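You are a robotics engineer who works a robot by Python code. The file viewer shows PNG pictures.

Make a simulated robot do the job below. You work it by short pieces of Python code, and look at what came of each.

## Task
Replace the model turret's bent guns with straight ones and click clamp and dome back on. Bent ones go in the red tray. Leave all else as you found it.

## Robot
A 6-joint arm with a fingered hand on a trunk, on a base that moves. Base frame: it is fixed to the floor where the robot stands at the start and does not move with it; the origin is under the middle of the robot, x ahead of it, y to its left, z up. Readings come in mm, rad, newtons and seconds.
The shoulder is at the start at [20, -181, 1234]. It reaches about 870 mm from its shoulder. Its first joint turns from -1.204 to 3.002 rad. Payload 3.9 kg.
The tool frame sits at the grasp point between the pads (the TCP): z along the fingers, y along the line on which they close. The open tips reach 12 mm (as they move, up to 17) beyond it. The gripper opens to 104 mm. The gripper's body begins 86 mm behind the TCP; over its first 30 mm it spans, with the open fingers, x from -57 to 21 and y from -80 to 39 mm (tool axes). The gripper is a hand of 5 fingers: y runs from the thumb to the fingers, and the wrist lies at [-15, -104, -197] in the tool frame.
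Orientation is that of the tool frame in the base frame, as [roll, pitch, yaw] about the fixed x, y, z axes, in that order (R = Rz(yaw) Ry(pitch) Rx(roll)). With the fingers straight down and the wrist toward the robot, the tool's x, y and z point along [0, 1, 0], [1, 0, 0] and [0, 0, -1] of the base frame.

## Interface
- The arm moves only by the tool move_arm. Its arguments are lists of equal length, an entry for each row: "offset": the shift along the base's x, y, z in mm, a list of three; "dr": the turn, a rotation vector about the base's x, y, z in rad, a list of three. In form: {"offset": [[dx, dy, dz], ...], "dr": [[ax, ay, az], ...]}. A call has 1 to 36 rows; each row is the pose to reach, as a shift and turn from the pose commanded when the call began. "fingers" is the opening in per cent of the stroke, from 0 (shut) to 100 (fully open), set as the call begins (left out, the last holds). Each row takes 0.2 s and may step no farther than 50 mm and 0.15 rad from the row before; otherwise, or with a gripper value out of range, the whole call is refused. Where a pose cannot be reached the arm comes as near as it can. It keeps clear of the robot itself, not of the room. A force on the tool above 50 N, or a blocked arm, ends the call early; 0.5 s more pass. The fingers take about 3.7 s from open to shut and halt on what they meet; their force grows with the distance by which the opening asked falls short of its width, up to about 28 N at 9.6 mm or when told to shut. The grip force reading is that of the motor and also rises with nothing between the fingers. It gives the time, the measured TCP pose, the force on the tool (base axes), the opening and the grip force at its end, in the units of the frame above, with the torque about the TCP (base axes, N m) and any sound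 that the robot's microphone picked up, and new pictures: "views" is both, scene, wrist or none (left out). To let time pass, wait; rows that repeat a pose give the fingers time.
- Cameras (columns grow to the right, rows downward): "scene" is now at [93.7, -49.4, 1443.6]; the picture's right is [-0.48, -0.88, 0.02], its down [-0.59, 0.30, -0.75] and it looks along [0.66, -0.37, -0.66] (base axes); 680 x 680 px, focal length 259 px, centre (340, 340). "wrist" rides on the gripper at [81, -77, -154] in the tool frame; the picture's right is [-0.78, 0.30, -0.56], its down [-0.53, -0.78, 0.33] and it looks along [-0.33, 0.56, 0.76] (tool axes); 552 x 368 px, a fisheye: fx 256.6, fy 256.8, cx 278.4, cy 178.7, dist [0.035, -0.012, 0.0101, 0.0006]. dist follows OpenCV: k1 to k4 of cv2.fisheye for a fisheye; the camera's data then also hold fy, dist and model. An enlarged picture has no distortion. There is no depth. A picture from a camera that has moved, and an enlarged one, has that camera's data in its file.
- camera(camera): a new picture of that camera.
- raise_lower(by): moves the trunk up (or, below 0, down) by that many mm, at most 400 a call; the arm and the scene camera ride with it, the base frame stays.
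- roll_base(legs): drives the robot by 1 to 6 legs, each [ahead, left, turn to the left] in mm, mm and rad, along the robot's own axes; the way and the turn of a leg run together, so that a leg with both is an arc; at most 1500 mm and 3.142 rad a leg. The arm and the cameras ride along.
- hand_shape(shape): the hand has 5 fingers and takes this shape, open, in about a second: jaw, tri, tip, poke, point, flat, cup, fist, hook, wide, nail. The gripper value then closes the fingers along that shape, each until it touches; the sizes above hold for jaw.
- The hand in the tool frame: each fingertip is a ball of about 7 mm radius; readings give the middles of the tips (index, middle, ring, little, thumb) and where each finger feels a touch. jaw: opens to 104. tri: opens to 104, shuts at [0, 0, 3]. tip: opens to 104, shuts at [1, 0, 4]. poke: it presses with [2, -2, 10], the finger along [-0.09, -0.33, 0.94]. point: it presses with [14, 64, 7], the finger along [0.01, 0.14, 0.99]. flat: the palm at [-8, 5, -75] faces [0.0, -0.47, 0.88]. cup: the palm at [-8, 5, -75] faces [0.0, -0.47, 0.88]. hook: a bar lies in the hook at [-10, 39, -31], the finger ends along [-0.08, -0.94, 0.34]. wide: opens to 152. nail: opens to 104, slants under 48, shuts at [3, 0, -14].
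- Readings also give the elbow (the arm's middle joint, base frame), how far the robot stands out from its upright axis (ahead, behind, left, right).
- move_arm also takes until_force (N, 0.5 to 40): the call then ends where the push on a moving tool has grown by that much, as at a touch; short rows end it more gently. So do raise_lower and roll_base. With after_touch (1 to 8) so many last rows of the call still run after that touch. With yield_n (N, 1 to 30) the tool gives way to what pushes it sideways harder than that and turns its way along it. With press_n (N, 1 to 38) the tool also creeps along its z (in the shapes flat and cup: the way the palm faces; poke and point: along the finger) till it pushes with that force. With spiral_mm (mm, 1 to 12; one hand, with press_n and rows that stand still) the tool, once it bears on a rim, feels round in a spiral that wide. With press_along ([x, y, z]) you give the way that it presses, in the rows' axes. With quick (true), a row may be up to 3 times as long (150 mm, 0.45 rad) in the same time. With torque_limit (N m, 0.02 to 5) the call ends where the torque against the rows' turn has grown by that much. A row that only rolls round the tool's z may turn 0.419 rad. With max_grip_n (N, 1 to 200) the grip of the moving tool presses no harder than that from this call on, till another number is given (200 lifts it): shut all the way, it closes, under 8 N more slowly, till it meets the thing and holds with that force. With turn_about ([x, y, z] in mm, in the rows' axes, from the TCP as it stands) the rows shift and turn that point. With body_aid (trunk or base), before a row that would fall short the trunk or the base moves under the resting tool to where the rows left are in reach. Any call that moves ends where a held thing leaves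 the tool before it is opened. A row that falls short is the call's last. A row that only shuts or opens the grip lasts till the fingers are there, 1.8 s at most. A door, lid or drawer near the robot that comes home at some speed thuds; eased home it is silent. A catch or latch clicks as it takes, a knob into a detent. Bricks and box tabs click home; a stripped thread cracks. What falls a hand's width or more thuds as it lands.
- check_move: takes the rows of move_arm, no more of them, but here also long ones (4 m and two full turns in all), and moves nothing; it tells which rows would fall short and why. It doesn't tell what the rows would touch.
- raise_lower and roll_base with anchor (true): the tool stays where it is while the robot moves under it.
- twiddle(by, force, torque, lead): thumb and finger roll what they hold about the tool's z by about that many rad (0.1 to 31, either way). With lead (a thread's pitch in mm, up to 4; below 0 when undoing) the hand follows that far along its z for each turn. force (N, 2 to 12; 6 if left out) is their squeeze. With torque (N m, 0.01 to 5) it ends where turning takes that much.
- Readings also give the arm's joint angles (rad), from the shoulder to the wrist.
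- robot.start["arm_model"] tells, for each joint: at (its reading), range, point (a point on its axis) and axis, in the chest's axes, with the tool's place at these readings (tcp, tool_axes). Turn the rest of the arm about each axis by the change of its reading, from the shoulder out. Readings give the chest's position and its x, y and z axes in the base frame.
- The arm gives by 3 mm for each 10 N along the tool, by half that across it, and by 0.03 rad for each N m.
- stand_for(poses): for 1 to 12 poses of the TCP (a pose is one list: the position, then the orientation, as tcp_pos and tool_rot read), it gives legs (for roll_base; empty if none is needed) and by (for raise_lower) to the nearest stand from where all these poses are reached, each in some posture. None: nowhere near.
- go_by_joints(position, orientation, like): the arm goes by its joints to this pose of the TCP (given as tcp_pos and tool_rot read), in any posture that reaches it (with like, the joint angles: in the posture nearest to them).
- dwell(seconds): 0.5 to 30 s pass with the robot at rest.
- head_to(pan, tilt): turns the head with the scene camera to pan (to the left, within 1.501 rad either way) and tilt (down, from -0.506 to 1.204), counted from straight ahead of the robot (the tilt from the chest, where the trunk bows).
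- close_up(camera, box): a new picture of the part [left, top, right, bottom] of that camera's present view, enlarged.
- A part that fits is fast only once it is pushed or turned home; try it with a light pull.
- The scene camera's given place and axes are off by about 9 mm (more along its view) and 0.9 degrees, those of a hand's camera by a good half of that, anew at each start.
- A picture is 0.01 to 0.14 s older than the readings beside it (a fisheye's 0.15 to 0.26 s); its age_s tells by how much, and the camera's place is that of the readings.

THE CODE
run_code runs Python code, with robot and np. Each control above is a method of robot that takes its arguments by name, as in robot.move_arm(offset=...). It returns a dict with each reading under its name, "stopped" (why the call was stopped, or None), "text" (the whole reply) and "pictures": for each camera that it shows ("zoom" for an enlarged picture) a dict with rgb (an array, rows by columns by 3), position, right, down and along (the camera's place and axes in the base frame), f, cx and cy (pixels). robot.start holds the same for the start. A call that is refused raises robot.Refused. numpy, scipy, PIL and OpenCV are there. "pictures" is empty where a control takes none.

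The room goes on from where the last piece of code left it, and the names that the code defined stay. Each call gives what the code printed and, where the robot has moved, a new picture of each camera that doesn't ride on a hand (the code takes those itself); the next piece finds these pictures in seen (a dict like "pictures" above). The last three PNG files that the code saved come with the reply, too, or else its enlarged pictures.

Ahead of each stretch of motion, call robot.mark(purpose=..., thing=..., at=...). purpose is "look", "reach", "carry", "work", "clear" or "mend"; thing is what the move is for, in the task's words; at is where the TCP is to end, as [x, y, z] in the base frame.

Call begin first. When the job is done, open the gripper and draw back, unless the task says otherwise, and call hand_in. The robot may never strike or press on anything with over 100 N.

Request:
begin()

```text
The code runs in /workdir/runs/start0.
time: 0.0
tcp_pos: [451.2, -203.4, 1006.4]
tool_rot: [-3.139, -0.001, 1.57]
wrist_force: [-0.1, 0.0, 0.0]
wrist_torque: [0.02, -0.02, -0.02]
finger_gap: 103.5
grasp_force: 0.0
shape: jaw
fingertips: [[6.0, 58.1, 3.2], [-10.9, 58.3, 3.7], [-28.3, 58.9, -0.2], [-42.9, 57.3, -19.1], [0.3, -58.8, 2.5]]
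joint angles: [0.489, 0.522, 0.0, 2.161, -2.602, 1.888, -2.847]
elbow: [168.5, -349.1, 990.0]
trunk travel left (down, up): [-338.0, 119.0]
robot x, y, heading: [3.2, 3.0, -0.006]
stands out: [527.0, 284.0, 284.0, 421.0]
chest position: [-18.2, -2.9, 1235.5]
chest axes: [[0.9992, 0.0001, -0.0396], [0.0, 1.0, 0.0028], [0.0396, -0.0028, 0.9992]]
head pan, tilt: [-0.496, 0.686]
at 0 s; pictures: scene
```

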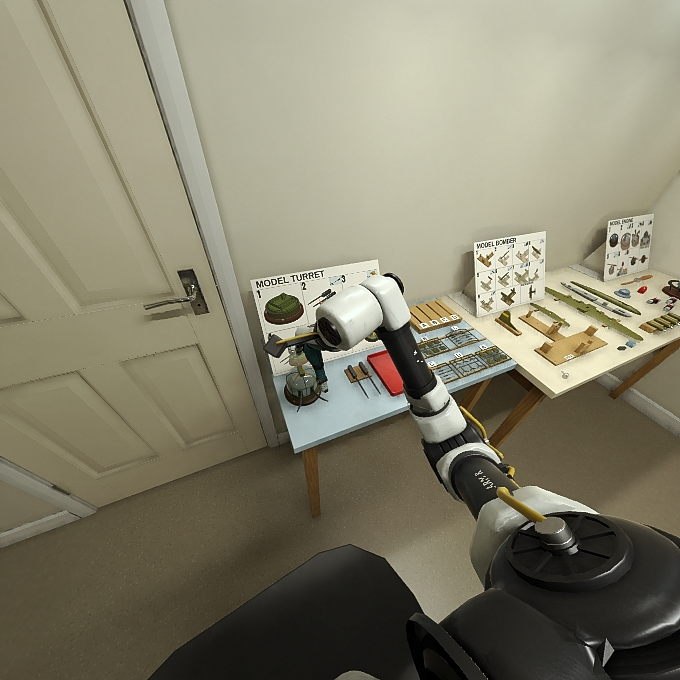

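```python
from PIL import Image
print(robot.start.keys())
print(robot.start['arm_model'])
def save(p,name):
    Image.fromarray(p['rgb']).save(name)
r=robot.close_up(camera='scene',box=[240,250,410,420])
print(r['text'])
z=r['pictures']['zoom'];print({k:v for k,v in z.items() if k!='rgb'}, z['rgb'].shape)
save(z,'a.png')
r=robot.close_up(camera='scene',box=[275,340,390,455]);save(r['pictures']['zoom'],'b.png')
r=robot.camera(camera='wrist');save(r['pictures']['wrist'],'c.png')
z=r['pictures']['wrist'];print({k:v for k,v in z.items() if k!='rgb'}, z['rgb'].shape)
```

```text
dict_keys(['stopped', 'text', 'time', 'tcp_pos', 'tool_rot', 'wrist_force', 'wrist_torque', 'finger_gap', 'grasp_force', 'shape', 'fingertips', 'joint angles', 'elbow', 'trunk travel left (down, up)', 'robot x, y, heading', 'stands out', 'chest position', 'chest axes', 'head pan, tilt', 'pictures', 'arm_model'])
{'at': [0.48869, 0.52116, 0.0, 2.16142, -2.60298, 1.88862, -2.84681], 'range': [[-1.15192, 2.96706], [-0.40143, 2.56563], [0.0, 0.0], [0.03491, 2.51327], [-2.86234, 2.86234], [-2.00713, 2.00713], [-3.00197, 3.00197]], 'point': [[38.8, -108.2, 1.3], [38.8, -177.9, 1.5], [79.3, -227.5, -74.3], [200.1, -343.3, -237.3], [274.0, -328.6, -169.2], [364.3, -212.0, -12.7], [399.1, -212.2, -55.3]], 'axis': [[-0.0001, -1.0, 0.0028], [-0.8825, -0.0012, -0.4703], [0.0, 0.0, 0.0], [-0.2342, -0.866, 0.4417], [0.5059, 0.2794, 0.8161], [-0.2248, 0.9561, -0.188], [0.6329, -0.0034, -0.7742]], 'slides': [False, False, False, False, False, False, False], 'tcp': [476.5, -197.8, -205.7], 'tool_axes': [[0.0001, 1.0, -0.0043], [0.9992, 0.0, 0.0395], [0.0395, -0.0043, -0.9992]]}
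4.00 times; it has an f, cx and cy of its own
{'position': array([  93.7,  -49.4, 1443.6]), 'right': array([-0.476 , -0.8793,  0.0164]), 'down': array([-0.5869,  0.3037, -0.7505]), 'along': array([ 0.655 , -0.3669, -0.6606]), 'f': 1037.6, 'cx': 400.0, 'cy': 360.0, 'age_s': 0.025} (680, 680, 3)
{'position': array([ 372.3, -122. , 1161.9]), 'right': array([ 0.2974, -0.7762,  0.556 ]), 'down': array([-0.7771, -0.535 , -0.3312]), 'along': array([ 0.5546, -0.3336, -0.7623]), 'f': 256.6, 'cx': 278.4, 'cy': 178.7, 'fy': 256.8, 'dist': array([ 0.035 , -0.012 ,  0.0101,  0.0006]), 'model': 'fisheye', 'age_s': 0.193} (368, 552, 3)
at 0 s; pictures: a.png, b.png, c.png
```

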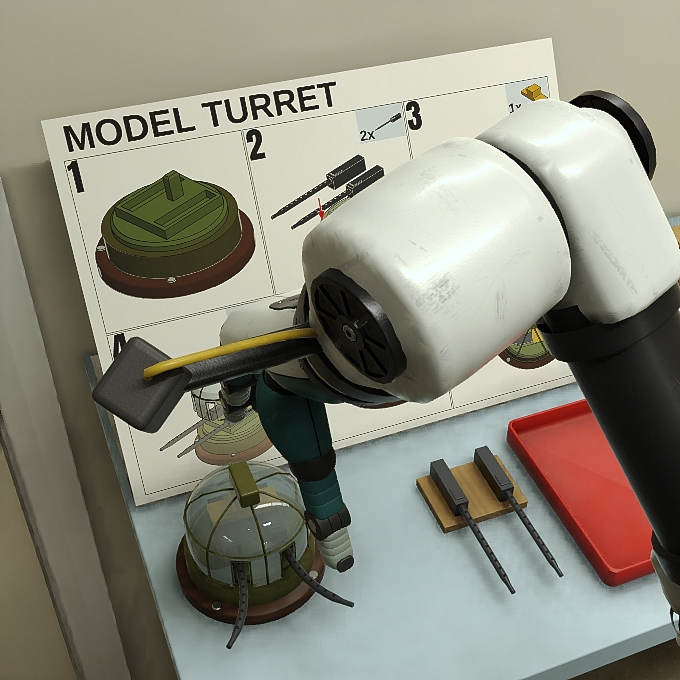

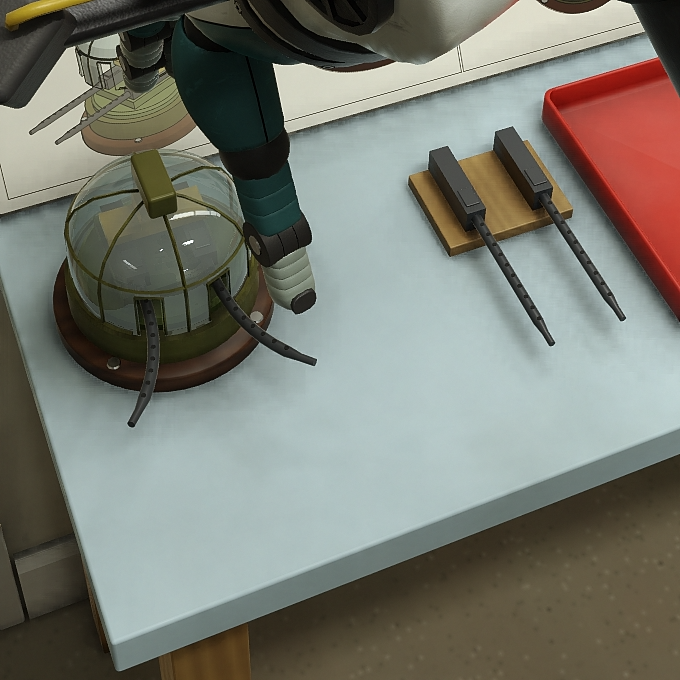

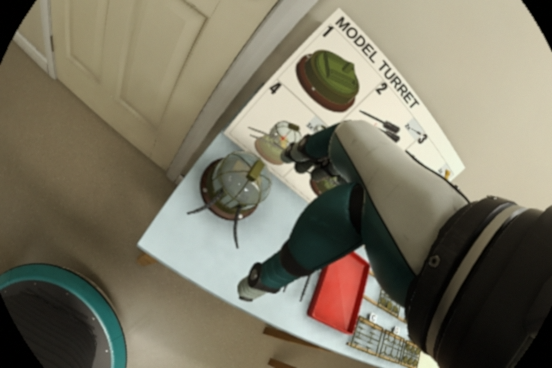

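```python
S0={}
r=robot.close_up(camera='scene',box=[275,355,335,415]);save(r['pictures']['zoom'],'a.png');S0['tur']=r['pictures']['zoom']
r=robot.close_up(camera='wrist',box=[180,135,300,255]);save(r['pictures']['zoom'],'b.png');S0['wtur']=r['pictures']['zoom']
print({k:v for k,v in S0['wtur'].items() if k!='rgb'},S0['wtur']['rgb'].shape)
r=robot.close_up(camera='wrist',box=[230,10,470,210]);save(r['pictures']['zoom'],'c.png')
```

```text
{'position': array([ 372.3, -122. , 1161.9]), 'right': array([ 0.2974, -0.7762,  0.556 ]), 'down': array([-0.7771, -0.535 , -0.3312]), 'along': array([ 0.5546, -0.3336, -0.7623]), 'f': 1103.9, 'cx': 455.8, 'cy': 198.3, 'age_s': 0.193} (552, 552, 3)
at 0 s; pictures: a.png, b.png, c.png
```

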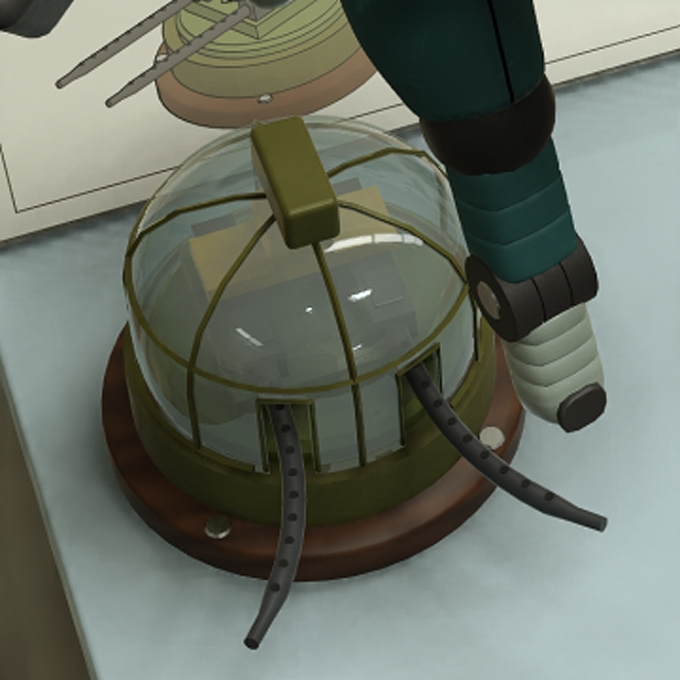

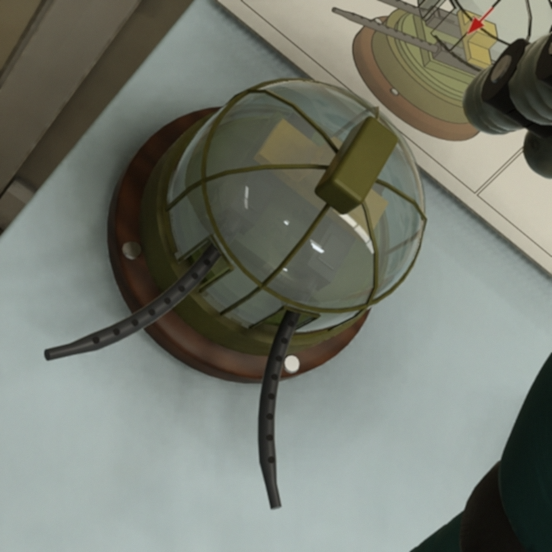

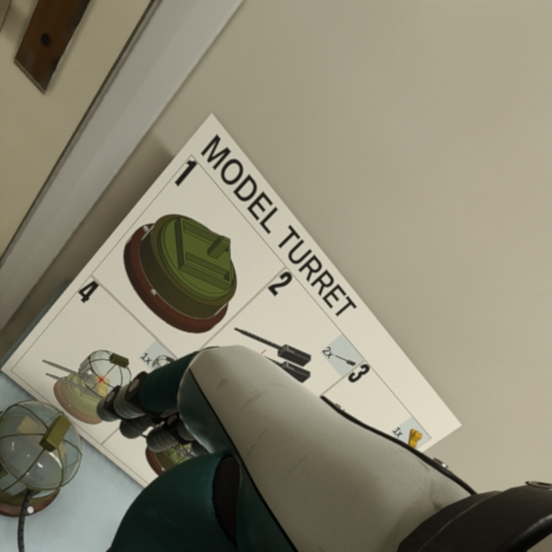

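```python
import cv2
from scipy.spatial.transform import Rotation as Rot
np.set_printoptions(precision=3,suppress=True)
def ray(p,u,v):
    if p.get('model')=='fisheye':
        K=np.array([[p['f'],0,p['cx']],[0,p['fy'],p['cy']],[0,0,1]])
        x,y=cv2.fisheye.undistortPoints(np.array([[[u,v]]],float),K,np.array(p['dist'],float))[0,0]
    else:
        x=(u-p['cx'])/p['f'];y=(v-p['cy'])/p['f']
    d=np.array(p['right'])*x+np.array(p['down'])*y+np.array(p['along'])
    return np.array(p['position'],float),d/np.linalg.norm(d)
def tri(obs):
    A=np.zeros((3,3));b=np.zeros(3);R=[ray(*o) for o in obs]
    for o,d in R:
        M=np.eye(3)-np.outer(d,d);A+=M;b+=M@o
    X=np.linalg.solve(A,b)
    return X,[round(float(np.linalg.norm(np.cross(X-o,d))),1) for o,d in R]
def onz(p,u,v,z):
    o,d=ray(p,u,v);return o+d*(z-o[2])/d[2]
def proj(p,X):
    X=np.atleast_2d(X)-np.array(p['position'])
    c=np.stack([X@p['right'],X@p['down'],X@p['along']],1)
    if p.get('model')=='fisheye':
        K=np.array([[p['f'],0,p['cx']],[0,p['fy'],p['cy']],[0,0,1]])
        return cv2.fisheye.projectPoints(c[None],np.zeros(3),np.zeros(3),K,np.array(p['dist'],float))[0][0]
    return np.stack([c[:,0]/c[:,2]*p['f']+p['cx'],c[:,1]/c[:,2]*p['f']+p['cy']],1)
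a=S0['tur'];b=S0['wtur']
for n,pa,pb in [('tipL',(252,643),(48,355)),('tipR',(603,524),(276,506)),('s1',(217,527),(131,250)),('s2',(491,437),(292,363)),('hfront',(312,243),(333,204))]:
    print(n,tri([(a,*pa),(b,*pb)]))
r=robot.close_up(camera='scene',box=[250,275,340,335]);save(r['pictures']['zoom'],'a.png')
r=robot.close_up(camera='scene',box=[335,345,415,425]);save(r['pictures']['zoom'],'b.png');S0['guns']=r['pictures']['zoom']
r=robot.close_up(camera='scene',box=[260,270,540,480]);save(r['pictures']['zoom'],'c.png');S0['tab']=r['pictures']['zoom']
```

```text
tipL (array([ 469.071, -148.732,  870.509]), [8.5, 8.5])
tipR (array([ 458.   , -225.084,  878.436]), [3.6, 3.6])
s1 (array([ 513.716, -155.865,  854.049]), [8.7, 8.7])
s2 (array([ 502.147, -217.045,  864.439]), [4.0, 4.0])
hfront (array([ 488.24 , -174.445,  973.699]), [4.5, 4.5])
at 0 s; pictures: a.png, b.png, c.png
```

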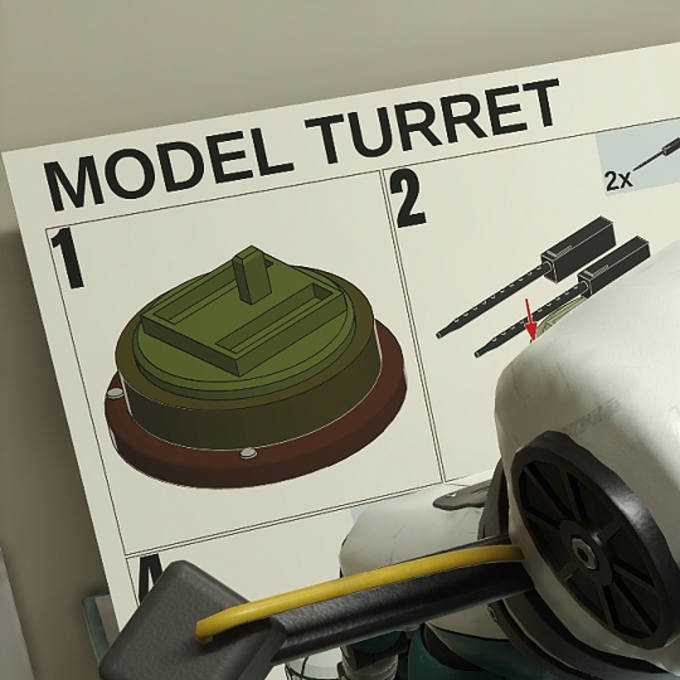

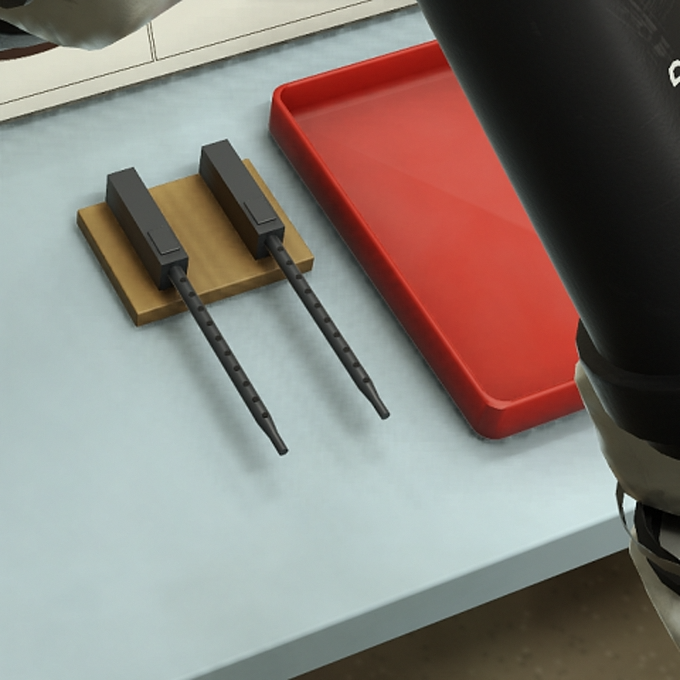

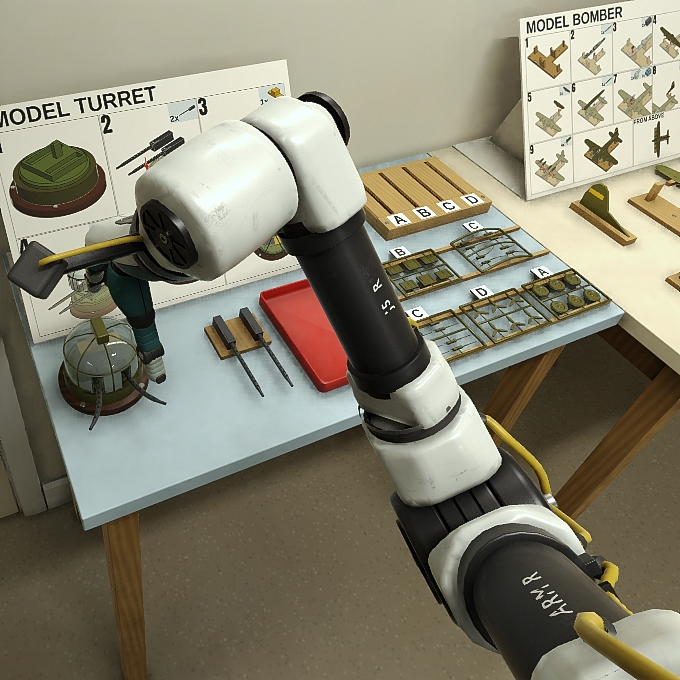

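```python
def Rof(r): return Rot.from_euler('xyz',r['tool_rot']).as_matrix()
st=robot.start
R0=Rof(st);P0=np.array(st['tcp_pos'])
tips=np.array(st['fingertips'])@R0.T+P0
print(tips)
def draw(p,pts,name,scale=1,rad=None):
    im=cv2.resize(p['rgb'],None,fx=scale,fy=scale,interpolation=cv2.INTER_CUBIC).copy()
    for X,q in zip(np.atleast_2d(pts),proj(p,pts)):
        c=(int(round((q[0]+.5)*scale-.5)),int(round((q[1]+.5)*scale-.5)))
        cv2.circle(im,c,2,(255,0,0),-1)
        if rad: cv2.circle(im,c,int(rad*scale*p['f']/np.linalg.norm(X-p['position'])),(255,0,0),1)
    Image.fromarray(im).save(name)
draw(S0['tur'],tips,'a.png',1,7)
W0=robot.camera(camera='wrist')['pictures']['wrist']
draw(W0,tips,'b.png',2,7)
sc=st['pictures']['scene']
t=S0['tab']
print('leg foot',onz(sc,315,516,0))
for z in (800,825,850):
    print(z)
    for n,uv in [('FL',(83,521)),('FR',(623,309)),('BL',(22,258)),('sheetL',(33,343)),('sheetR',(300,267)),('trayFL',(323,392)),('trayBL',(260,297)),('legtop',(121,520))]:
        print('  ',n,onz(t,*uv,z))
```

```text
[[ 509.296 -197.443 1003.055]
 [ 509.482 -214.343 1002.538]
 [ 510.078 -231.747 1006.419]
 [ 508.515 -246.365 1025.308]
 [ 392.394 -203.051 1004.053]]
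leg foot [ 466.706 -143.184    0.   ]
800
   FL [ 416.224 -104.104  800.   ]
   FR [ 346.884 -896.28   800.   ]
   BL [ 846.766 -169.689  800.   ]
   sheetL [ 674.8   -132.481  800.   ]
   sheetR [ 633.709 -536.442  800.   ]
   trayFL [ 431.115 -426.314  800.   ]
   trayBL [ 607.758 -447.36   800.   ]
   legtop [ 398.666 -139.438  800.   ]
825
   FL [ 403.696 -101.979  825.   ]
   FR [ 337.049 -863.384  825.   ]
   BL [ 817.514 -165.016  825.   ]
   sheetL [ 652.227 -129.254  825.   ]
   sheetR [ 612.733 -517.523  825.   ]
   trayFL [ 418.008 -411.673  825.   ]
   trayBL [ 587.79  -431.902  825.   ]
   legtop [ 386.82  -135.941  825.   ]
850
   FL [391.168 -99.854 850.   ]
   FR [ 327.215 -830.487  850.   ]
   BL [ 788.262 -160.344  850.   ]
   sheetL [ 629.655 -126.026  850.   ]
   sheetR [ 591.757 -498.605  850.   ]
   trayFL [ 404.902 -397.032  850.   ]
   trayBL [ 567.822 -416.444  850.   ]
   legtop [ 374.974 -132.443  850.   ]
at 0 s; pictures: a.png, b.png
```

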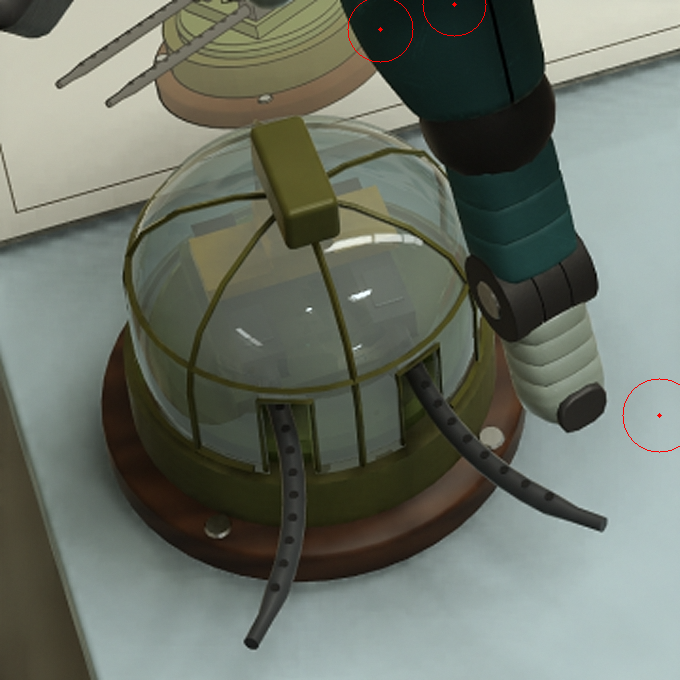

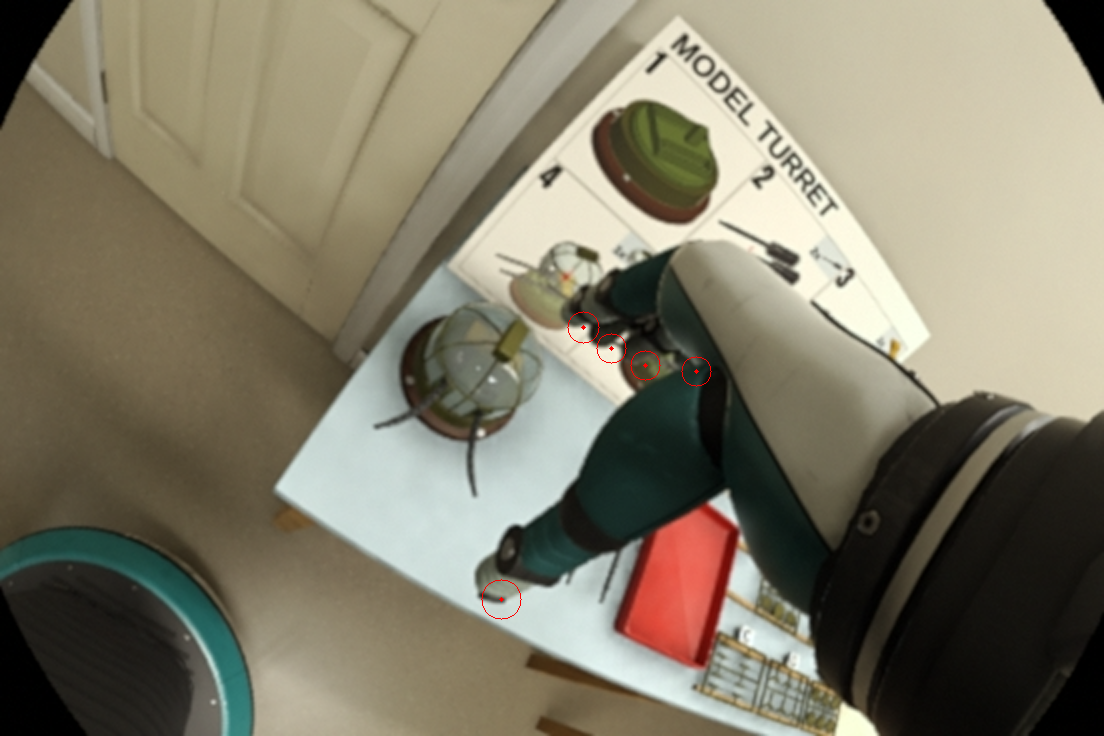

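```python
a=S0['tur']
for z in (930,960):
    H=np.array([onz(a,*uv,z) for uv in [(251,124),(303,115),(337,203),(283,212)]]);print(H, np.degrees(np.arctan2(*(H[0]+H[1]-H[2]-H[3])[1::-1])))
    H=np.array([onz(S0['wtur'],*uv,z) for uv in [(370,116),(397,136),(361,201),(333,181)]]);print(H, np.degrees(np.arctan2(*(H[0]+H[1]-H[2]-H[3])[1::-1])))
for ang in (1.5,-1.65):
    r=robot.check_move(offset=[[50,35,35],[60,35,-60],[60,35,-140],[60,-150,-160],[60,-250,-160],[-10,-60,-120]],dr=[[0,0,ang]]*6)
    print(r['text'])
```

```text
[[ 563.188 -182.435  930.   ]
 [ 560.216 -194.408  930.   ]
 [ 530.875 -190.878  930.   ]
 [ 534.072 -178.861  930.   ]] -6.928768082178888
[[ 547.355 -191.314  930.   ]
 [ 547.034 -200.596  930.   ]
 [ 523.064 -198.718  930.   ]
 [ 523.423 -189.639  930.   ]] -4.241274759919922
[[ 535.765 -174.664  960.   ]
 [ 532.967 -185.938  960.   ]
 [ 505.339 -182.614  960.   ]
 [ 508.349 -171.299  960.   ]] -6.928768082178859
[[ 524.709 -182.347  960.   ]
 [ 524.429 -190.428  960.   ]
 [ 503.56  -188.793  960.   ]
 [ 503.873 -180.889  960.   ]] -4.24127475991997
would fall short: row 1, 2, 3, 4, 5, 6 (row 1: joint 6 at its end (1 is at the shoulder); short by 61.0 mm and 1.292 rad; another posture of the arm reaches the last pose; with body_aid the robot looks for a place from which the rows are in reach)
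fingertips at the last pose, as now bent (base frame): [[438.0, -204.0, 886.0], [455.0, -204.0, 885.0], [472.0, -205.0, 889.0], [486.0, -208.0, 908.0], [435.0, -321.0, 887.0]]
would fall short: row 1, 2, 3, 4, 5, 6 (row 1: joint 4, 5 at its end (1 is at the shoulder); short by 62.0 mm and 1.431 rad; the last pose is in reach with the trunk moved by 100.0 mm; with body_aid the robot looks for a place from which the rows are in reach)
fingertips at the last pose, as now bent (base frame): [[441.0, -320.0, 886.0], [424.0, -320.0, 885.0], [407.0, -319.0, 889.0], [392.0, -316.0, 908.0], [444.0, -203.0, 887.0]]
at 0 s; pictures: scene
```

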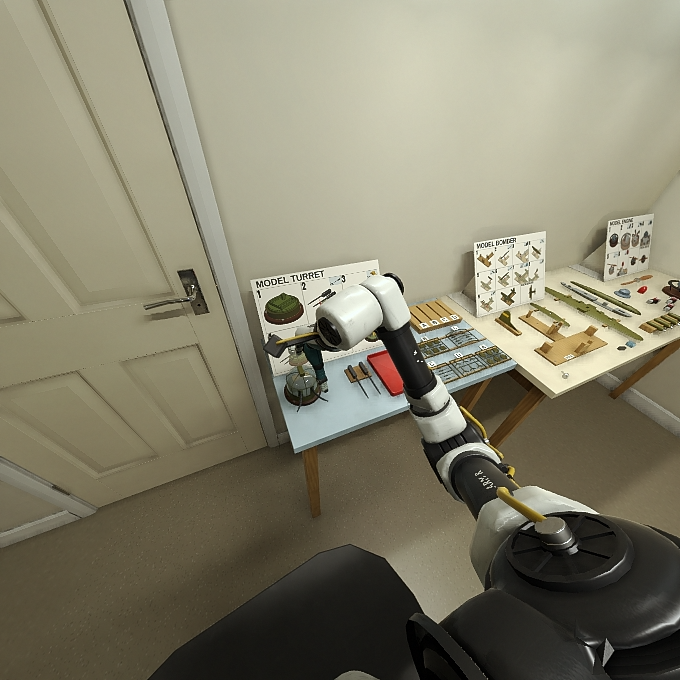

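```python
from scipy.optimize import least_squares
AM=st['arm_model'];Q0=np.array(AM['at']);RNG=np.array(AM['range']);PT=np.array(AM['point']);AX=np.array(AM['axis'])
CP=np.array(st['chest position']);CR=np.array(st['chest axes']).T
def fk(q,cp=None,cr=None,pts=False):
    cp=CP if cp is None else cp; cr=CR if cr is None else cr
    R=np.eye(3);t=np.zeros(3);J=[]
    for i in range(7):
        J.append(cr@(R@PT[i]+t)+cp)
        if i==2: continue
        Ri=Rot.from_rotvec(AX[i]/np.linalg.norm(AX[i])*(q[i]-Q0[i])).as_matrix()
        t=R@(PT[i]-Ri@PT[i])+t;R=R@Ri
    p=cr@(R@np.array(AM['tcp'])+t)+cp;Rt=cr@R@np.array(AM['tool_axes']).T
    return (p,Rt,np.array(J)) if pts else (p,Rt)
print(fk(Q0))
idx=[0,1,3,4,5,6]
def ik(p,R,q0,cp=None,cr=None):
    def f(x):
        q=np.zeros(7);q[idx]=x;pp,RR=fk(q,cp,cr)
        return np.r_[pp-p,300*Rot.from_matrix(RR@R.T).as_rotvec()]
    s=least_squares(f,np.clip(np.array(q0)[idx],RNG[idx,0]+1e-3,RNG[idx,1]-1e-3),bounds=(RNG[idx,0],RNG[idx,1]))
    q=np.zeros(7);q[idx]=s.x;return q,np.linalg.norm(s.fun)
def allik(p,R,cp=None,cr=None,n=30):
    out=[];rs=np.random.RandomState(0)
    for k in range(n):
        q,e=ik(p,R,rs.uniform(RNG[:,0],RNG[:,1]),cp,cr)
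        if e<0.5 and not any(np.abs(q-o).max()<0.02 for o in out): out.append(q)
    return out
def Rdown(yaw): return Rot.from_euler('xyz',[np.pi,0,yaw]).as_matrix()
for yaw in (np.pi-0.09,-0.09):
  for p in ([520,-180,1040],[530,-185,940],[530,-185,880],[520,-370,850],[490,-460,860],[440,-280,920]):
    print(yaw,p)
    for q in allik(np.array(p,float),Rdown(yaw),n=16): print('    ',q, 'elbow',fk(q,pts=True)[2][3].round(),'wrist',fk(q,pts=True)[2][5].round())
```

```text
(array([ 449.773, -200.076, 1010.541]), array([[-0.   ,  1.   , -0.   ],
       [ 1.   , -0.   , -0.001],
       [-0.002, -0.   , -1.   ]]))
3.0515926535897933 [520, -180, 1040]
3.0515926535897933 [530, -185, 940]
     [ 0.773  0.34   0.     1.171 -2.192  1.878  1.751] elbow [ 252. -291. 1023.] wrist [ 536. -290. 1137.]
3.0515926535897933 [530, -185, 880]
     [ 0.705  0.325  0.     1.089 -2.223  1.77   1.646] elbow [ 238. -286. 1007.] wrist [ 536. -290. 1077.]
     [ 0.674  0.156  0.     1.445  0.841 -1.934 -1.197] elbow [ 239. -232.  989.] wrist [ 536. -290. 1077.]
3.0515926535897933 [520, -370, 850]
     [ 0.856  0.594  0.     0.558 -2.152  1.733  1.184] elbow [ 241. -366. 1069.] wrist [ 526. -475. 1047.]
     [ 0.791  0.492  0.     1.001  1.028 -1.859 -1.569] elbow [ 242. -337. 1042.] wrist [ 526. -475. 1047.]
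3.0515926535897933 [490, -460, 860]
     [ 1.09   0.72   0.     0.117 -2.293  1.71   0.878] elbow [ 251. -399. 1137.] wrist [ 496. -565. 1057.]
     [ 0.915  0.624  0.     0.719  1.017 -1.883 -1.8  ] elbow [ 246. -374. 1086.] wrist [ 496. -565. 1057.]
3.0515926535897933 [440, -280, 920]
     [ 0.482  0.664  0.     1.4   -1.847  1.826  1.743] elbow [ 159. -385. 1012.] wrist [ 446. -385. 1117.]
     [ 0.438  0.602  0.     1.827  1.348 -1.901 -0.996] elbow [ 154. -368.  995.] wrist [ 446. -385. 1117.]
-0.09 [520, -180, 1040]
-0.09 [530, -185, 940]
     [ 0.736 -0.333  0.     1.238 -0.976 -1.993  1.492] elbow [ 244.  -73. 1015.] wrist [ 524.  -80. 1137.]
-0.09 [530, -185, 880]
     [ 0.665 -0.32   0.     1.162 -0.932 -1.888  1.602] elbow [229. -77. 998.] wrist [ 524.  -80. 1077.]
-0.09 [520, -370, 850]
     [ 0.602  0.077  0.     1.23  -0.596 -1.787  1.485] elbow [ 222. -206.  972.] wrist [ 514. -265. 1047.]
     [ 0.586  0.333  0.     1.444  2.754  1.934 -1.805] elbow [ 209. -289.  983.] wrist [ 514. -265. 1047.]
-0.09 [490, -460, 860]
     [ 0.539  0.293  0.     1.318 -0.398 -1.784  1.426] elbow [ 199. -276.  971.] wrist [ 484. -355. 1057.]
-0.09 [440, -280, 920]
at 0 s; pictures: none, as the robot has not moved
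```

```python
yaw=np.pi-0.09
PP=[[510,-185,1040],[530,-185,1010],[530,-185,940],[530,-165,860],[520,-380,835],[510,-470,850],[440,-280,900],[570,-290,840]]
print(robot.stand_for(poses=[p+[np.pi,0,yaw] for p in PP])['text'])
for d in ([0,0,0],[0,0,60],[0,0,110],[0,-80,80],[50,-80,110],[0,-150,80],[50,-150,110],[50,-220,110],[50,-220,50]):
    print(d)
    s=''
    for p in PP:
        q,e=ik(np.array(p,float),Rdown(yaw),[0.7,0.33,0,1.1,-2.2,1.8,1.6],CP+d)
        print('    ',p,q[idx].round(2),round(e,1))
```

```text
legs: [[75.0, 0.0, 0.0]]
by: -200.0
[0, 0, 0]
     [510, -185, 1040] [ 0.86  0.38  1.33 -2.07  2.01  1.95] 13.4
     [530, -185, 1010] [ 0.88  0.35  1.21 -2.16  1.99  1.86] 0.0
     [530, -185, 940] [ 0.77  0.34  1.17 -2.19  1.88  1.75] 0.0
     [530, -165, 860] [ 0.68  0.28  1.08 -2.26  1.73  1.64] 0.0
     [520, -380, 835] [ 0.9   0.59  0.43 -2.19  1.69  1.1 ] 0.0
     [510, -470, 850] [ 1.14  0.71  0.04 -2.33  1.64  0.84] 18.6
     [440, -280, 900] [ 0.46  0.65  1.38 -1.87  1.8   1.7 ] 0.0
     [570, -290, 840] [ 0.99  0.43  0.39 -2.28  1.61  1.22] 0.0
[0, 0, 60]
     [510, -185, 1040] [ 0.77  0.37  1.3  -2.13  1.96  1.86] 0.0
     [530, -185, 1010] [ 0.79  0.34  1.18 -2.19  1.9   1.77] 0.0
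     [530, -185, 940] [ 0.7   0.33  1.09 -2.22  1.77  1.65] 0.0
     [530, -165, 860] [ 0.65  0.26  0.93 -2.28  1.6   1.52] 0.0
     [520, -380, 835] [ 1.03  0.56  0.03 -2.27  1.48  0.88] 6.9
     [510, -470, 850] [ 1.03  0.68  0.03 -2.26  1.53  0.8 ] 34.3
     [440, -280, 900] [ 0.4   0.6   1.28 -1.93  1.71  1.58] 0.0
     [570, -290, 840] [ 1.08  0.4   0.04 -2.31  1.4   1.02] 9.2
[0, 0, 110]
     [510, -185, 1040] [ 0.7   0.36  1.26 -2.16  1.88  1.78] 0.0
     [530, -185, 1010] [ 0.72  0.33  1.12 -2.21  1.81  1.68] 0.0
     [530, -185, 940] [ 0.67  0.31  0.99 -2.25  1.67  1.55] 0.0
     [530, -165, 860] [ 0.66  0.24  0.75 -2.3   1.48  1.4 ] 0.0
     [520, -380, 835] [ 0.95  0.53  0.03 -2.22  1.39  0.84] 24.7
     [510, -470, 850] [ 0.95  0.66  0.03 -2.2   1.44  0.76] 50.4
     [440, -280, 900] [ 0.38  0.56  1.16 -1.98  1.63  1.47] 0.0
     [570, -290, 840] [ 1.    0.39  0.03 -2.27  1.3   0.97] 26.7
[0, -80, 80]
     [510, -185, 1040] [ 0.73  0.19  1.37 -2.28  1.93  1.92] 0.0
     [530, -185, 1010] [ 0.75  0.17  1.24 -2.32  1.85  1.83] 0.0
     [530, -185, 940] [ 0.67  0.16  1.13 -2.35  1.72  1.71] 0.0
     [530, -165, 860] [ 0.64  0.11  0.94 -2.4   1.53  1.57] 0.0
     [520, -380, 835] [ 0.77  0.45  0.48 -2.19  1.52  1.14] 0.0
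     [510, -470, 850] [ 1.01  0.57  0.03 -2.25  1.49  0.86] 6.2
     [440, -280, 900] [ 0.37  0.43  1.38 -2.08  1.69  1.67] 0.0
     [570, -290, 840] [ 0.98  0.28  0.2  -2.32  1.37  1.16] 0.0
[50, -80, 110]
     [510, -185, 1040] [ 0.56  0.21  1.57 -2.23  1.92  1.96] 0.0
     [530, -185, 1010] [ 0.57  0.2   1.45 -2.28  1.85  1.87] 0.0
     [530, -185, 940] [ 0.49  0.18  1.33 -2.32  1.71  1.74] 0.0
     [530, -165, 860] [ 0.45  0.12  1.13 -2.39  1.53  1.59] 0.0
     [520, -380, 835] [ 0.54  0.48  0.73 -2.09  1.52  1.2 ] 0.0
     [510, -470, 850] [ 0.67  0.61  0.46 -2.07  1.57  0.98] 0.0
     [440, -280, 900] [ 0.19  0.48  1.51 -2.02  1.61  1.68] 0.0
     [570, -290, 840] [ 0.67  0.31  0.65 -2.24  1.46  1.28] 0.0
[0, -150, 80]
     [510, -185, 1040] [ 0.74  0.02  1.39 -2.43  1.92  1.96] 0.0
     [530, -185, 1010] [ 0.75  0.02  1.26 -2.46  1.83  1.88] 0.0
     [530, -185, 940] [ 0.67  0.02  1.15 -2.48  1.69  1.76] 0.0
     [530, -165, 860] [ 0.64 -0.02  0.93 -2.51  1.48  1.63] 0.0
     [520, -380, 835] [ 0.66  0.35  0.72 -2.22  1.53  1.32] 0.0
     [510, -470, 850] [ 0.73  0.5   0.56 -2.15  1.58  1.16] 0.0
     [440, -280, 900] [ 0.36  0.27  1.46 -2.23  1.71  1.75] 0.0
     [570, -290, 840] [ 0.86  0.18  0.45 -2.36  1.39  1.33] 0.0
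[50, -150, 110]
     [510, -185, 1040] [ 0.56  0.02  1.59 -2.42  1.94  1.98] 0.0
     [530, -185, 1010] [ 0.57  0.02  1.47 -2.45  1.86  1.9 ] 0.0
     [530, -185, 940] [ 0.49  0.02  1.35 -2.47  1.7   1.78] 0.0
     [530, -165, 860] [ 0.46 -0.02  1.13 -2.52  1.5   1.64] 0.0
     [520, -380, 835] [ 0.47  0.38  0.92 -2.15  1.51  1.35] 0.0
     [510, -470, 850] [ 0.51  0.54  0.79 -2.04  1.56  1.21] 0.0
     [440, -280, 900] [ 0.19  0.3   1.59 -2.2   1.65  1.75] 0.0
     [570, -290, 840] [ 0.62  0.2   0.77 -2.32  1.44  1.4 ] 0.0
[50, -220, 110]
     [510, -185, 1040] [ 0.56 -0.18  1.58 -2.62  1.93  1.97] 0.0
     [530, -185, 1010] [ 0.57 -0.16  1.45 -2.62  1.83  1.91] 0.0
     [530, -185, 940] [ 0.5  -0.14  1.32 -2.63  1.67  1.8 ] 0.0
     [530, -165, 860] [ 0.48 -0.16  1.08 -2.65  1.44  1.68] 0.0
     [520, -380, 835] [ 0.43  0.26  1.04 -2.25  1.5   1.46] 0.0
     [510, -470, 850] [ 0.43  0.44  0.99 -2.1   1.55  1.37] 0.0
     [440, -280, 900] [ 0.2   0.1   1.63 -2.39  1.69  1.78] 0.0
     [570, -290, 840] [ 0.61  0.08  0.82 -2.42  1.41  1.49] 0.0
[50, -220, 50]
     [510, -185, 1040] [ 0.66 -0.18  1.6  -2.57  2.01  2.06] 10.9
     [530, -185, 1010] [ 0.66 -0.17  1.51 -2.6   1.95  2.  ] 0.0
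     [530, -185, 940] [ 0.56 -0.15  1.43 -2.62  1.81  1.89] 0.0
     [530, -165, 860] [ 0.49 -0.18  1.26 -2.67  1.6   1.78] 0.0
     [520, -380, 835] [ 0.44  0.29  1.22 -2.22  1.63  1.6 ] 0.0
     [510, -470, 850] [ 0.44  0.49  1.16 -2.05  1.66  1.51] 0.0
     [440, -280, 900] [ 0.26  0.11  1.76 -2.36  1.83  1.91] 0.0
     [570, -290, 840] [ 0.6   0.09  1.04 -2.42  1.56  1.62] 0.0
at 0 s; pictures: scene
```

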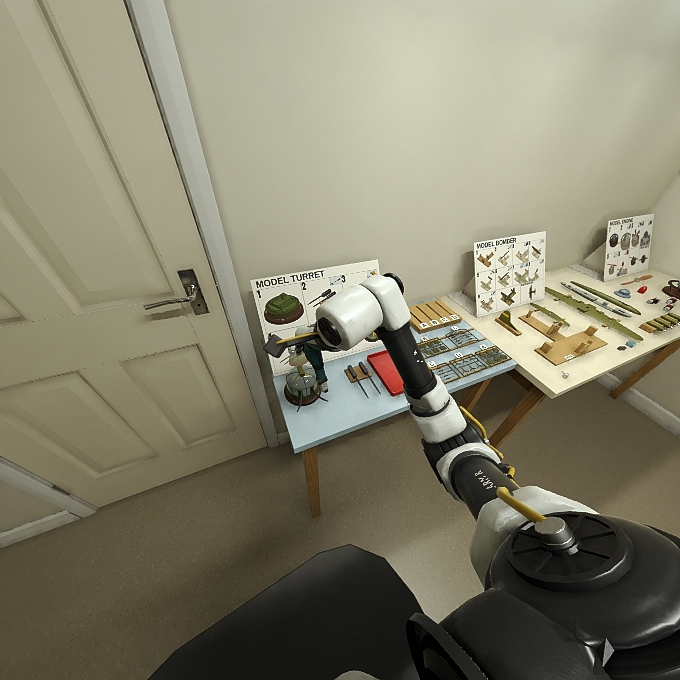

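```python
LOG=[]
def brief(r):
    print({k:r.get(k) for k in ('stopped','time','tcp_pos','tool_rot','wrist_force','wrist_torque','finger_gap','grasp_force')})
    ex=[l for l in r['text'].split('\n') if not any(l.startswith(k) for k in ('time','tcp_pos','tool_rot','wrist_force','wrist_torque','finger_gap','grasp_force','elbow','trunk','stands','chest','head','robot x','shape'))]
    print('   '+' | '.join(ex))
robot.mark(purpose='reach',thing='dome',at=[520,-185,1030])
r=robot.raise_lower(by=70);print(r['text'])
r=robot.roll_base(legs=[[40,-170,0]]);print(r['text'])
cur=r
W1=robot.camera(camera='wrist')['pictures']['wrist'];R1=r
Image.fromarray(W1['rgb']).resize((1104,736),Image.BICUBIC).save('a.png')
print({k:v for k,v in r['pictures']['scene'].items() if k!='rgb'})
```

```text
time: 1.5
tcp_pos: [449.8, -203.1, 1076.5]
tool_rot: [3.141, 0.001, 1.57]
wrist_force: [-0.1, 0.0, -0.6]
wrist_torque: [0.02, 0.01, 0.03]
finger_gap: 103.5
grasp_force: 0.1
shape: jaw
fingertips: [[6.0, 58.1, 3.2], [-10.9, 58.3, 3.7], [-28.3, 58.9, -0.2], [-42.9, 57.3, -19.1], [0.3, -58.8, 2.5]]
joint angles: [0.459, 0.501, 0.0, 2.136, -2.627, 1.873, -2.871]
elbow: [163.8, -340.5, 1061.4]
trunk travel left (down, up): [-408.0, 49.0]
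robot x, y, heading: [3.2, 3.0, -0.006]
stands out: [526.0, 284.0, 284.0, 414.0]
chest position: [-26.5, -3.1, 1306.1]
chest axes: [[1.0, 0.0, -0.0079], [0.0, 1.0, 0.0028], [0.0079, -0.0028, 1.0]]
head pan, tilt: [-0.496, 0.686]
time: 3.7
tcp_pos: [491.3, -370.9, 1077.2]
tool_rot: [-3.14, 0.001, 1.57]
wrist_force: [0.6, -0.3, 0.0]
wrist_torque: [0.01, 0.02, -0.03]
finger_gap: 103.5
grasp_force: 0.1
shape: jaw
fingertips: [[6.0, 58.1, 3.2], [-10.9, 58.3, 3.7], [-28.3, 58.9, -0.2], [-42.9, 57.3, -19.1], [0.3, -58.8, 2.5]]
joint angles: [0.463, 0.499, 0.0, 2.136, -2.628, 1.878, -2.871]
elbow: [208.1, -508.7, 1059.9]
trunk travel left (down, up): [-409.0, 49.0]
robot x, y, heading: [39.7, -165.7, 0.001]
stands out: [526.0, 307.0, 290.0, 414.0]
chest position: [13.2, -172.8, 1306.5]
chest axes: [[1.0, 0.0001, -0.0081], [-0.0001, 1.0, 0.003], [0.0081, -0.003, 1.0]]
head pan, tilt: [-0.497, 0.686]
{'position': array([ 118.9, -218.6, 1518.5]), 'right': array([-0.476, -0.879,  0.001]), 'down': array([-0.563,  0.304, -0.769]), 'along': array([ 0.675, -0.367, -0.64 ]), 'f': 259.4, 'cx': 340.0, 'cy': 340.0, 'age_s': 0.019}
at 4 s; pictures: scene, a.png
```

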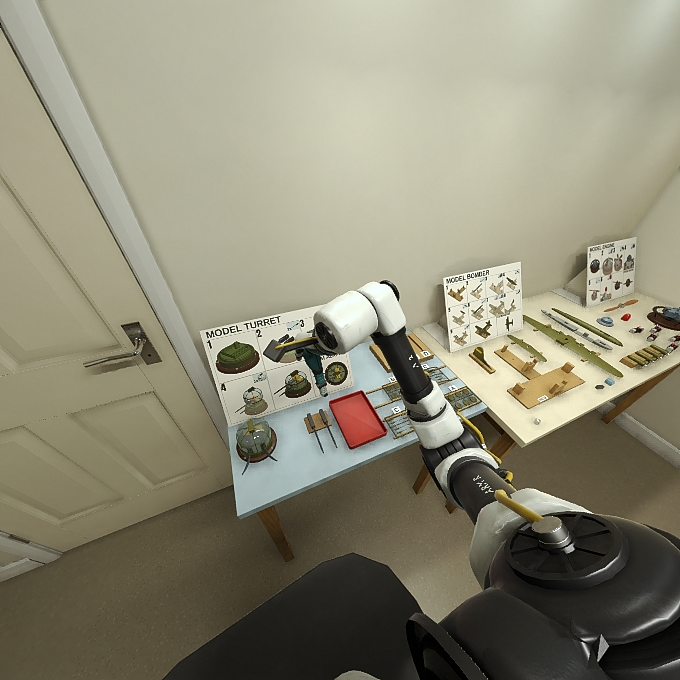

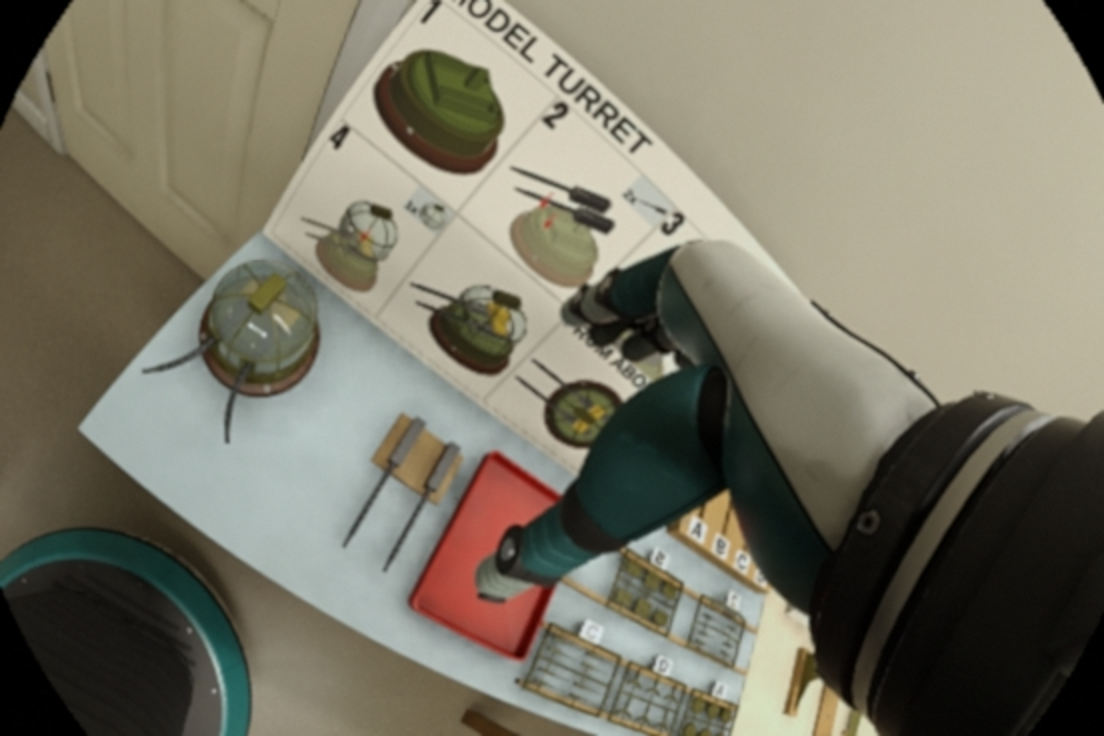

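```python
S1={}
def cu(cam,box,name=None,scale=1):
    p=robot.close_up(camera=cam,box=[int(round(b)) for b in box])['pictures']['zoom']
    p['tcp']=np.array(cur['tcp_pos']);p['R']=Rof(cur);p['cam']=cam
    if name:
        im=Image.fromarray(p['rgb'])
        if scale!=1: im=im.resize((im.width*scale,im.height*scale),Image.BICUBIC)
        im.save(name)
    return p
S1['sheet']=cu('scene',[265,345,355,415],'a.png')
S1['wtur']=cu('wrist',[60,115,180,235],'b.png',2)
S1['wsheet']=cu('wrist',[195,125,305,235],'c.png',2)
```

```text
at 4 s; pictures: a.png, b.png, c.png
```

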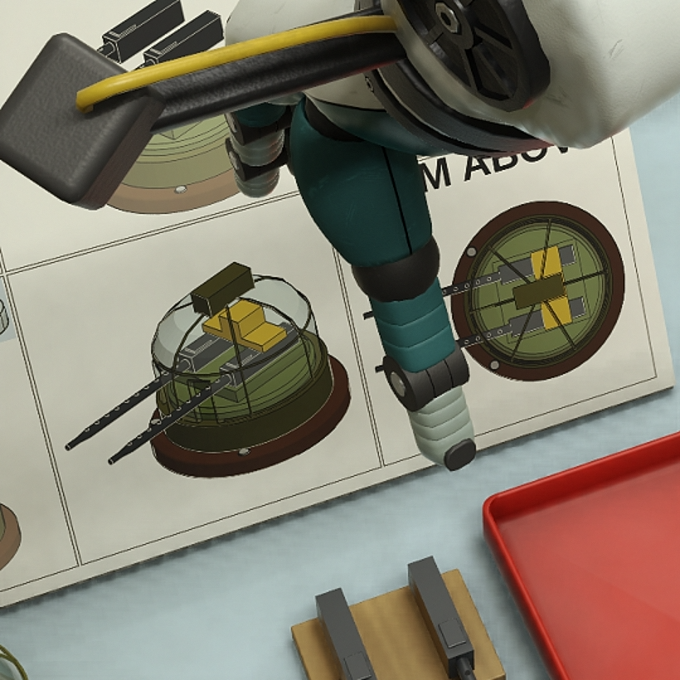

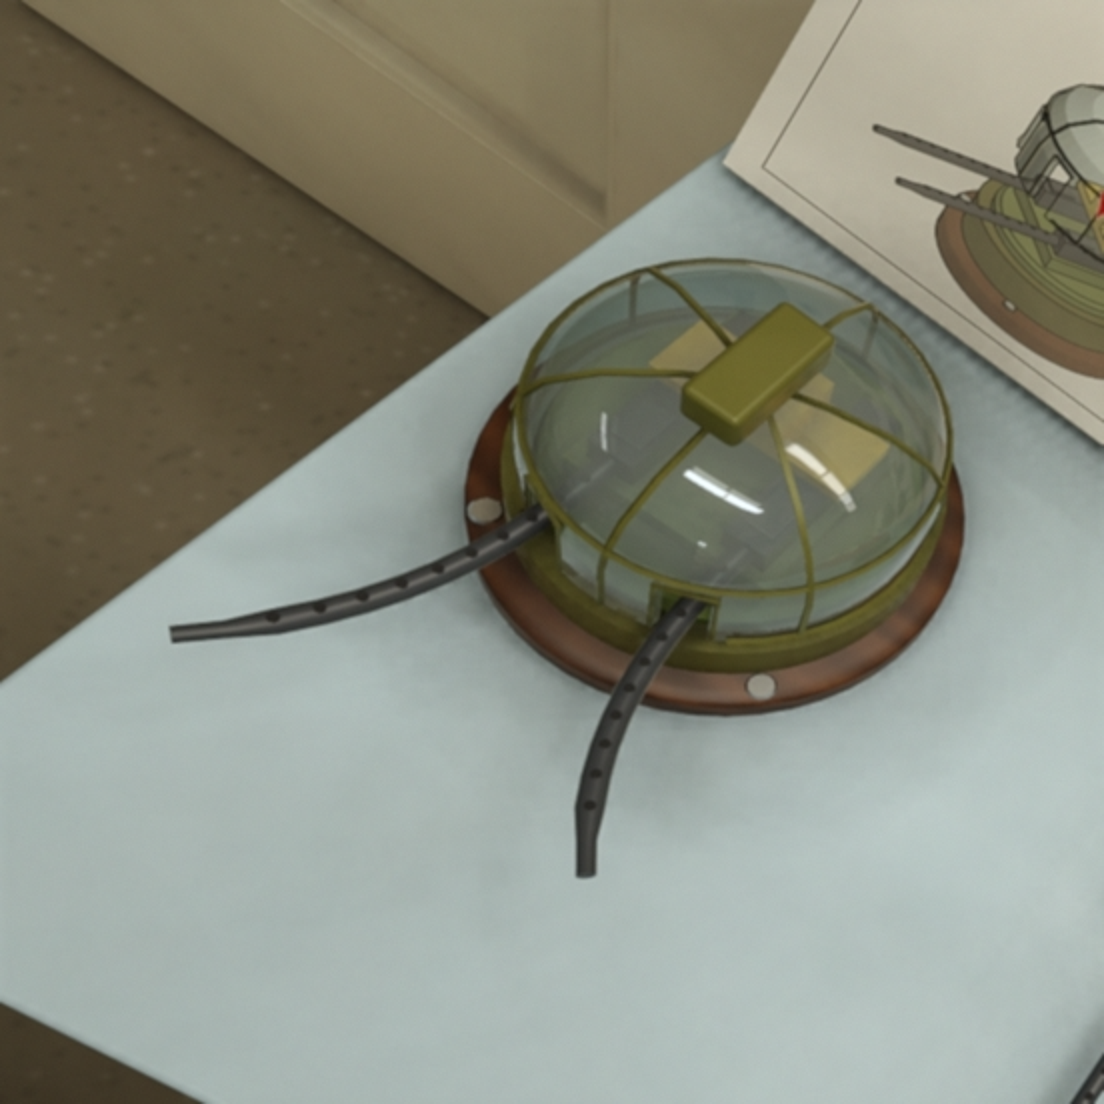

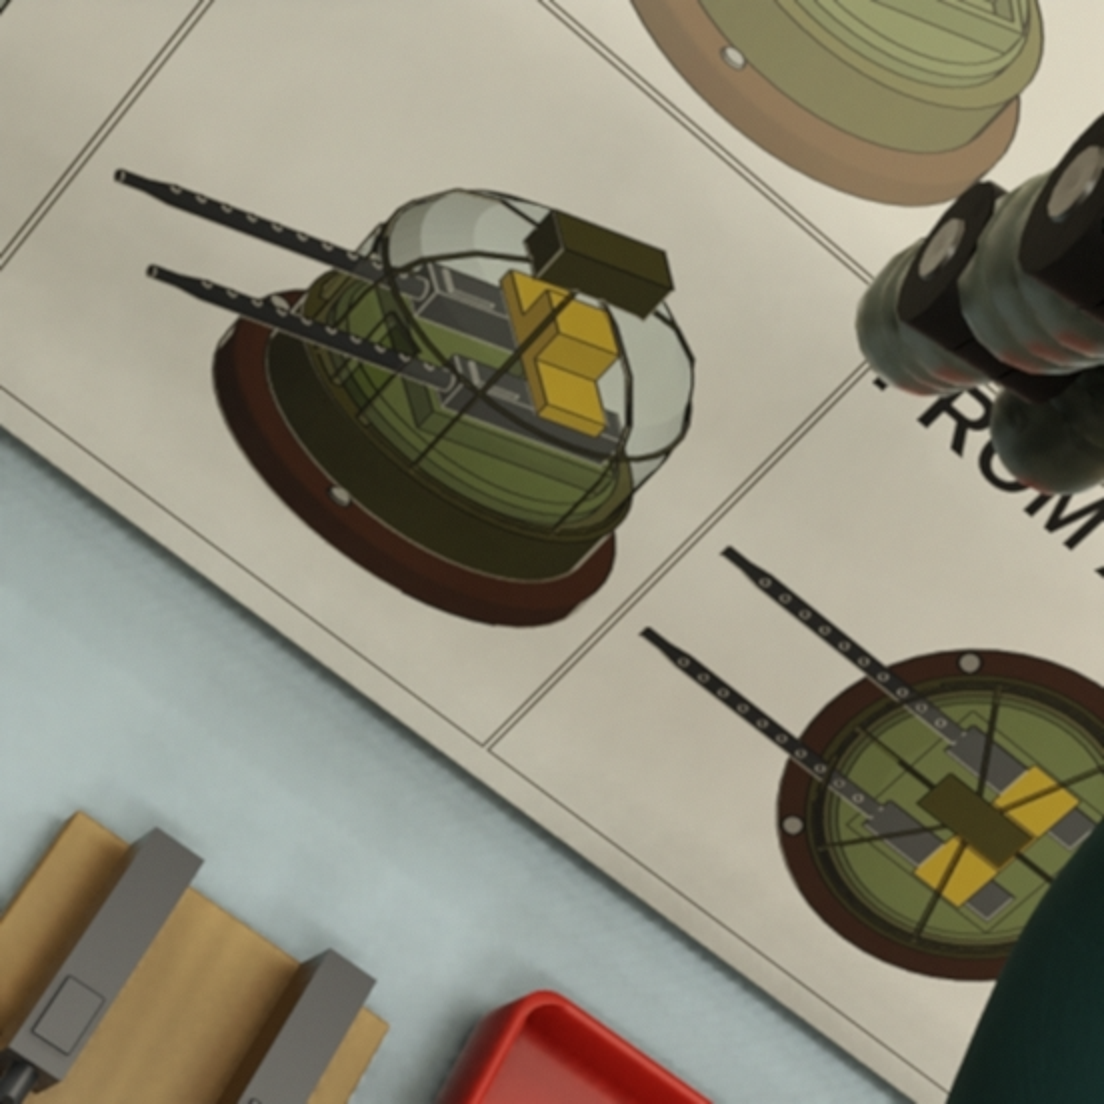

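```python
S1['tur']=cu('scene',[222,410,292,480],'a.png')
S1['wguns']=cu('wrist',[155,195,260,315],'b.png',2)
S1['guns']=cu('scene',[295,380,395,470],'c.png')
```

```text
at 4 s; pictures: a.png, b.png, c.png
```

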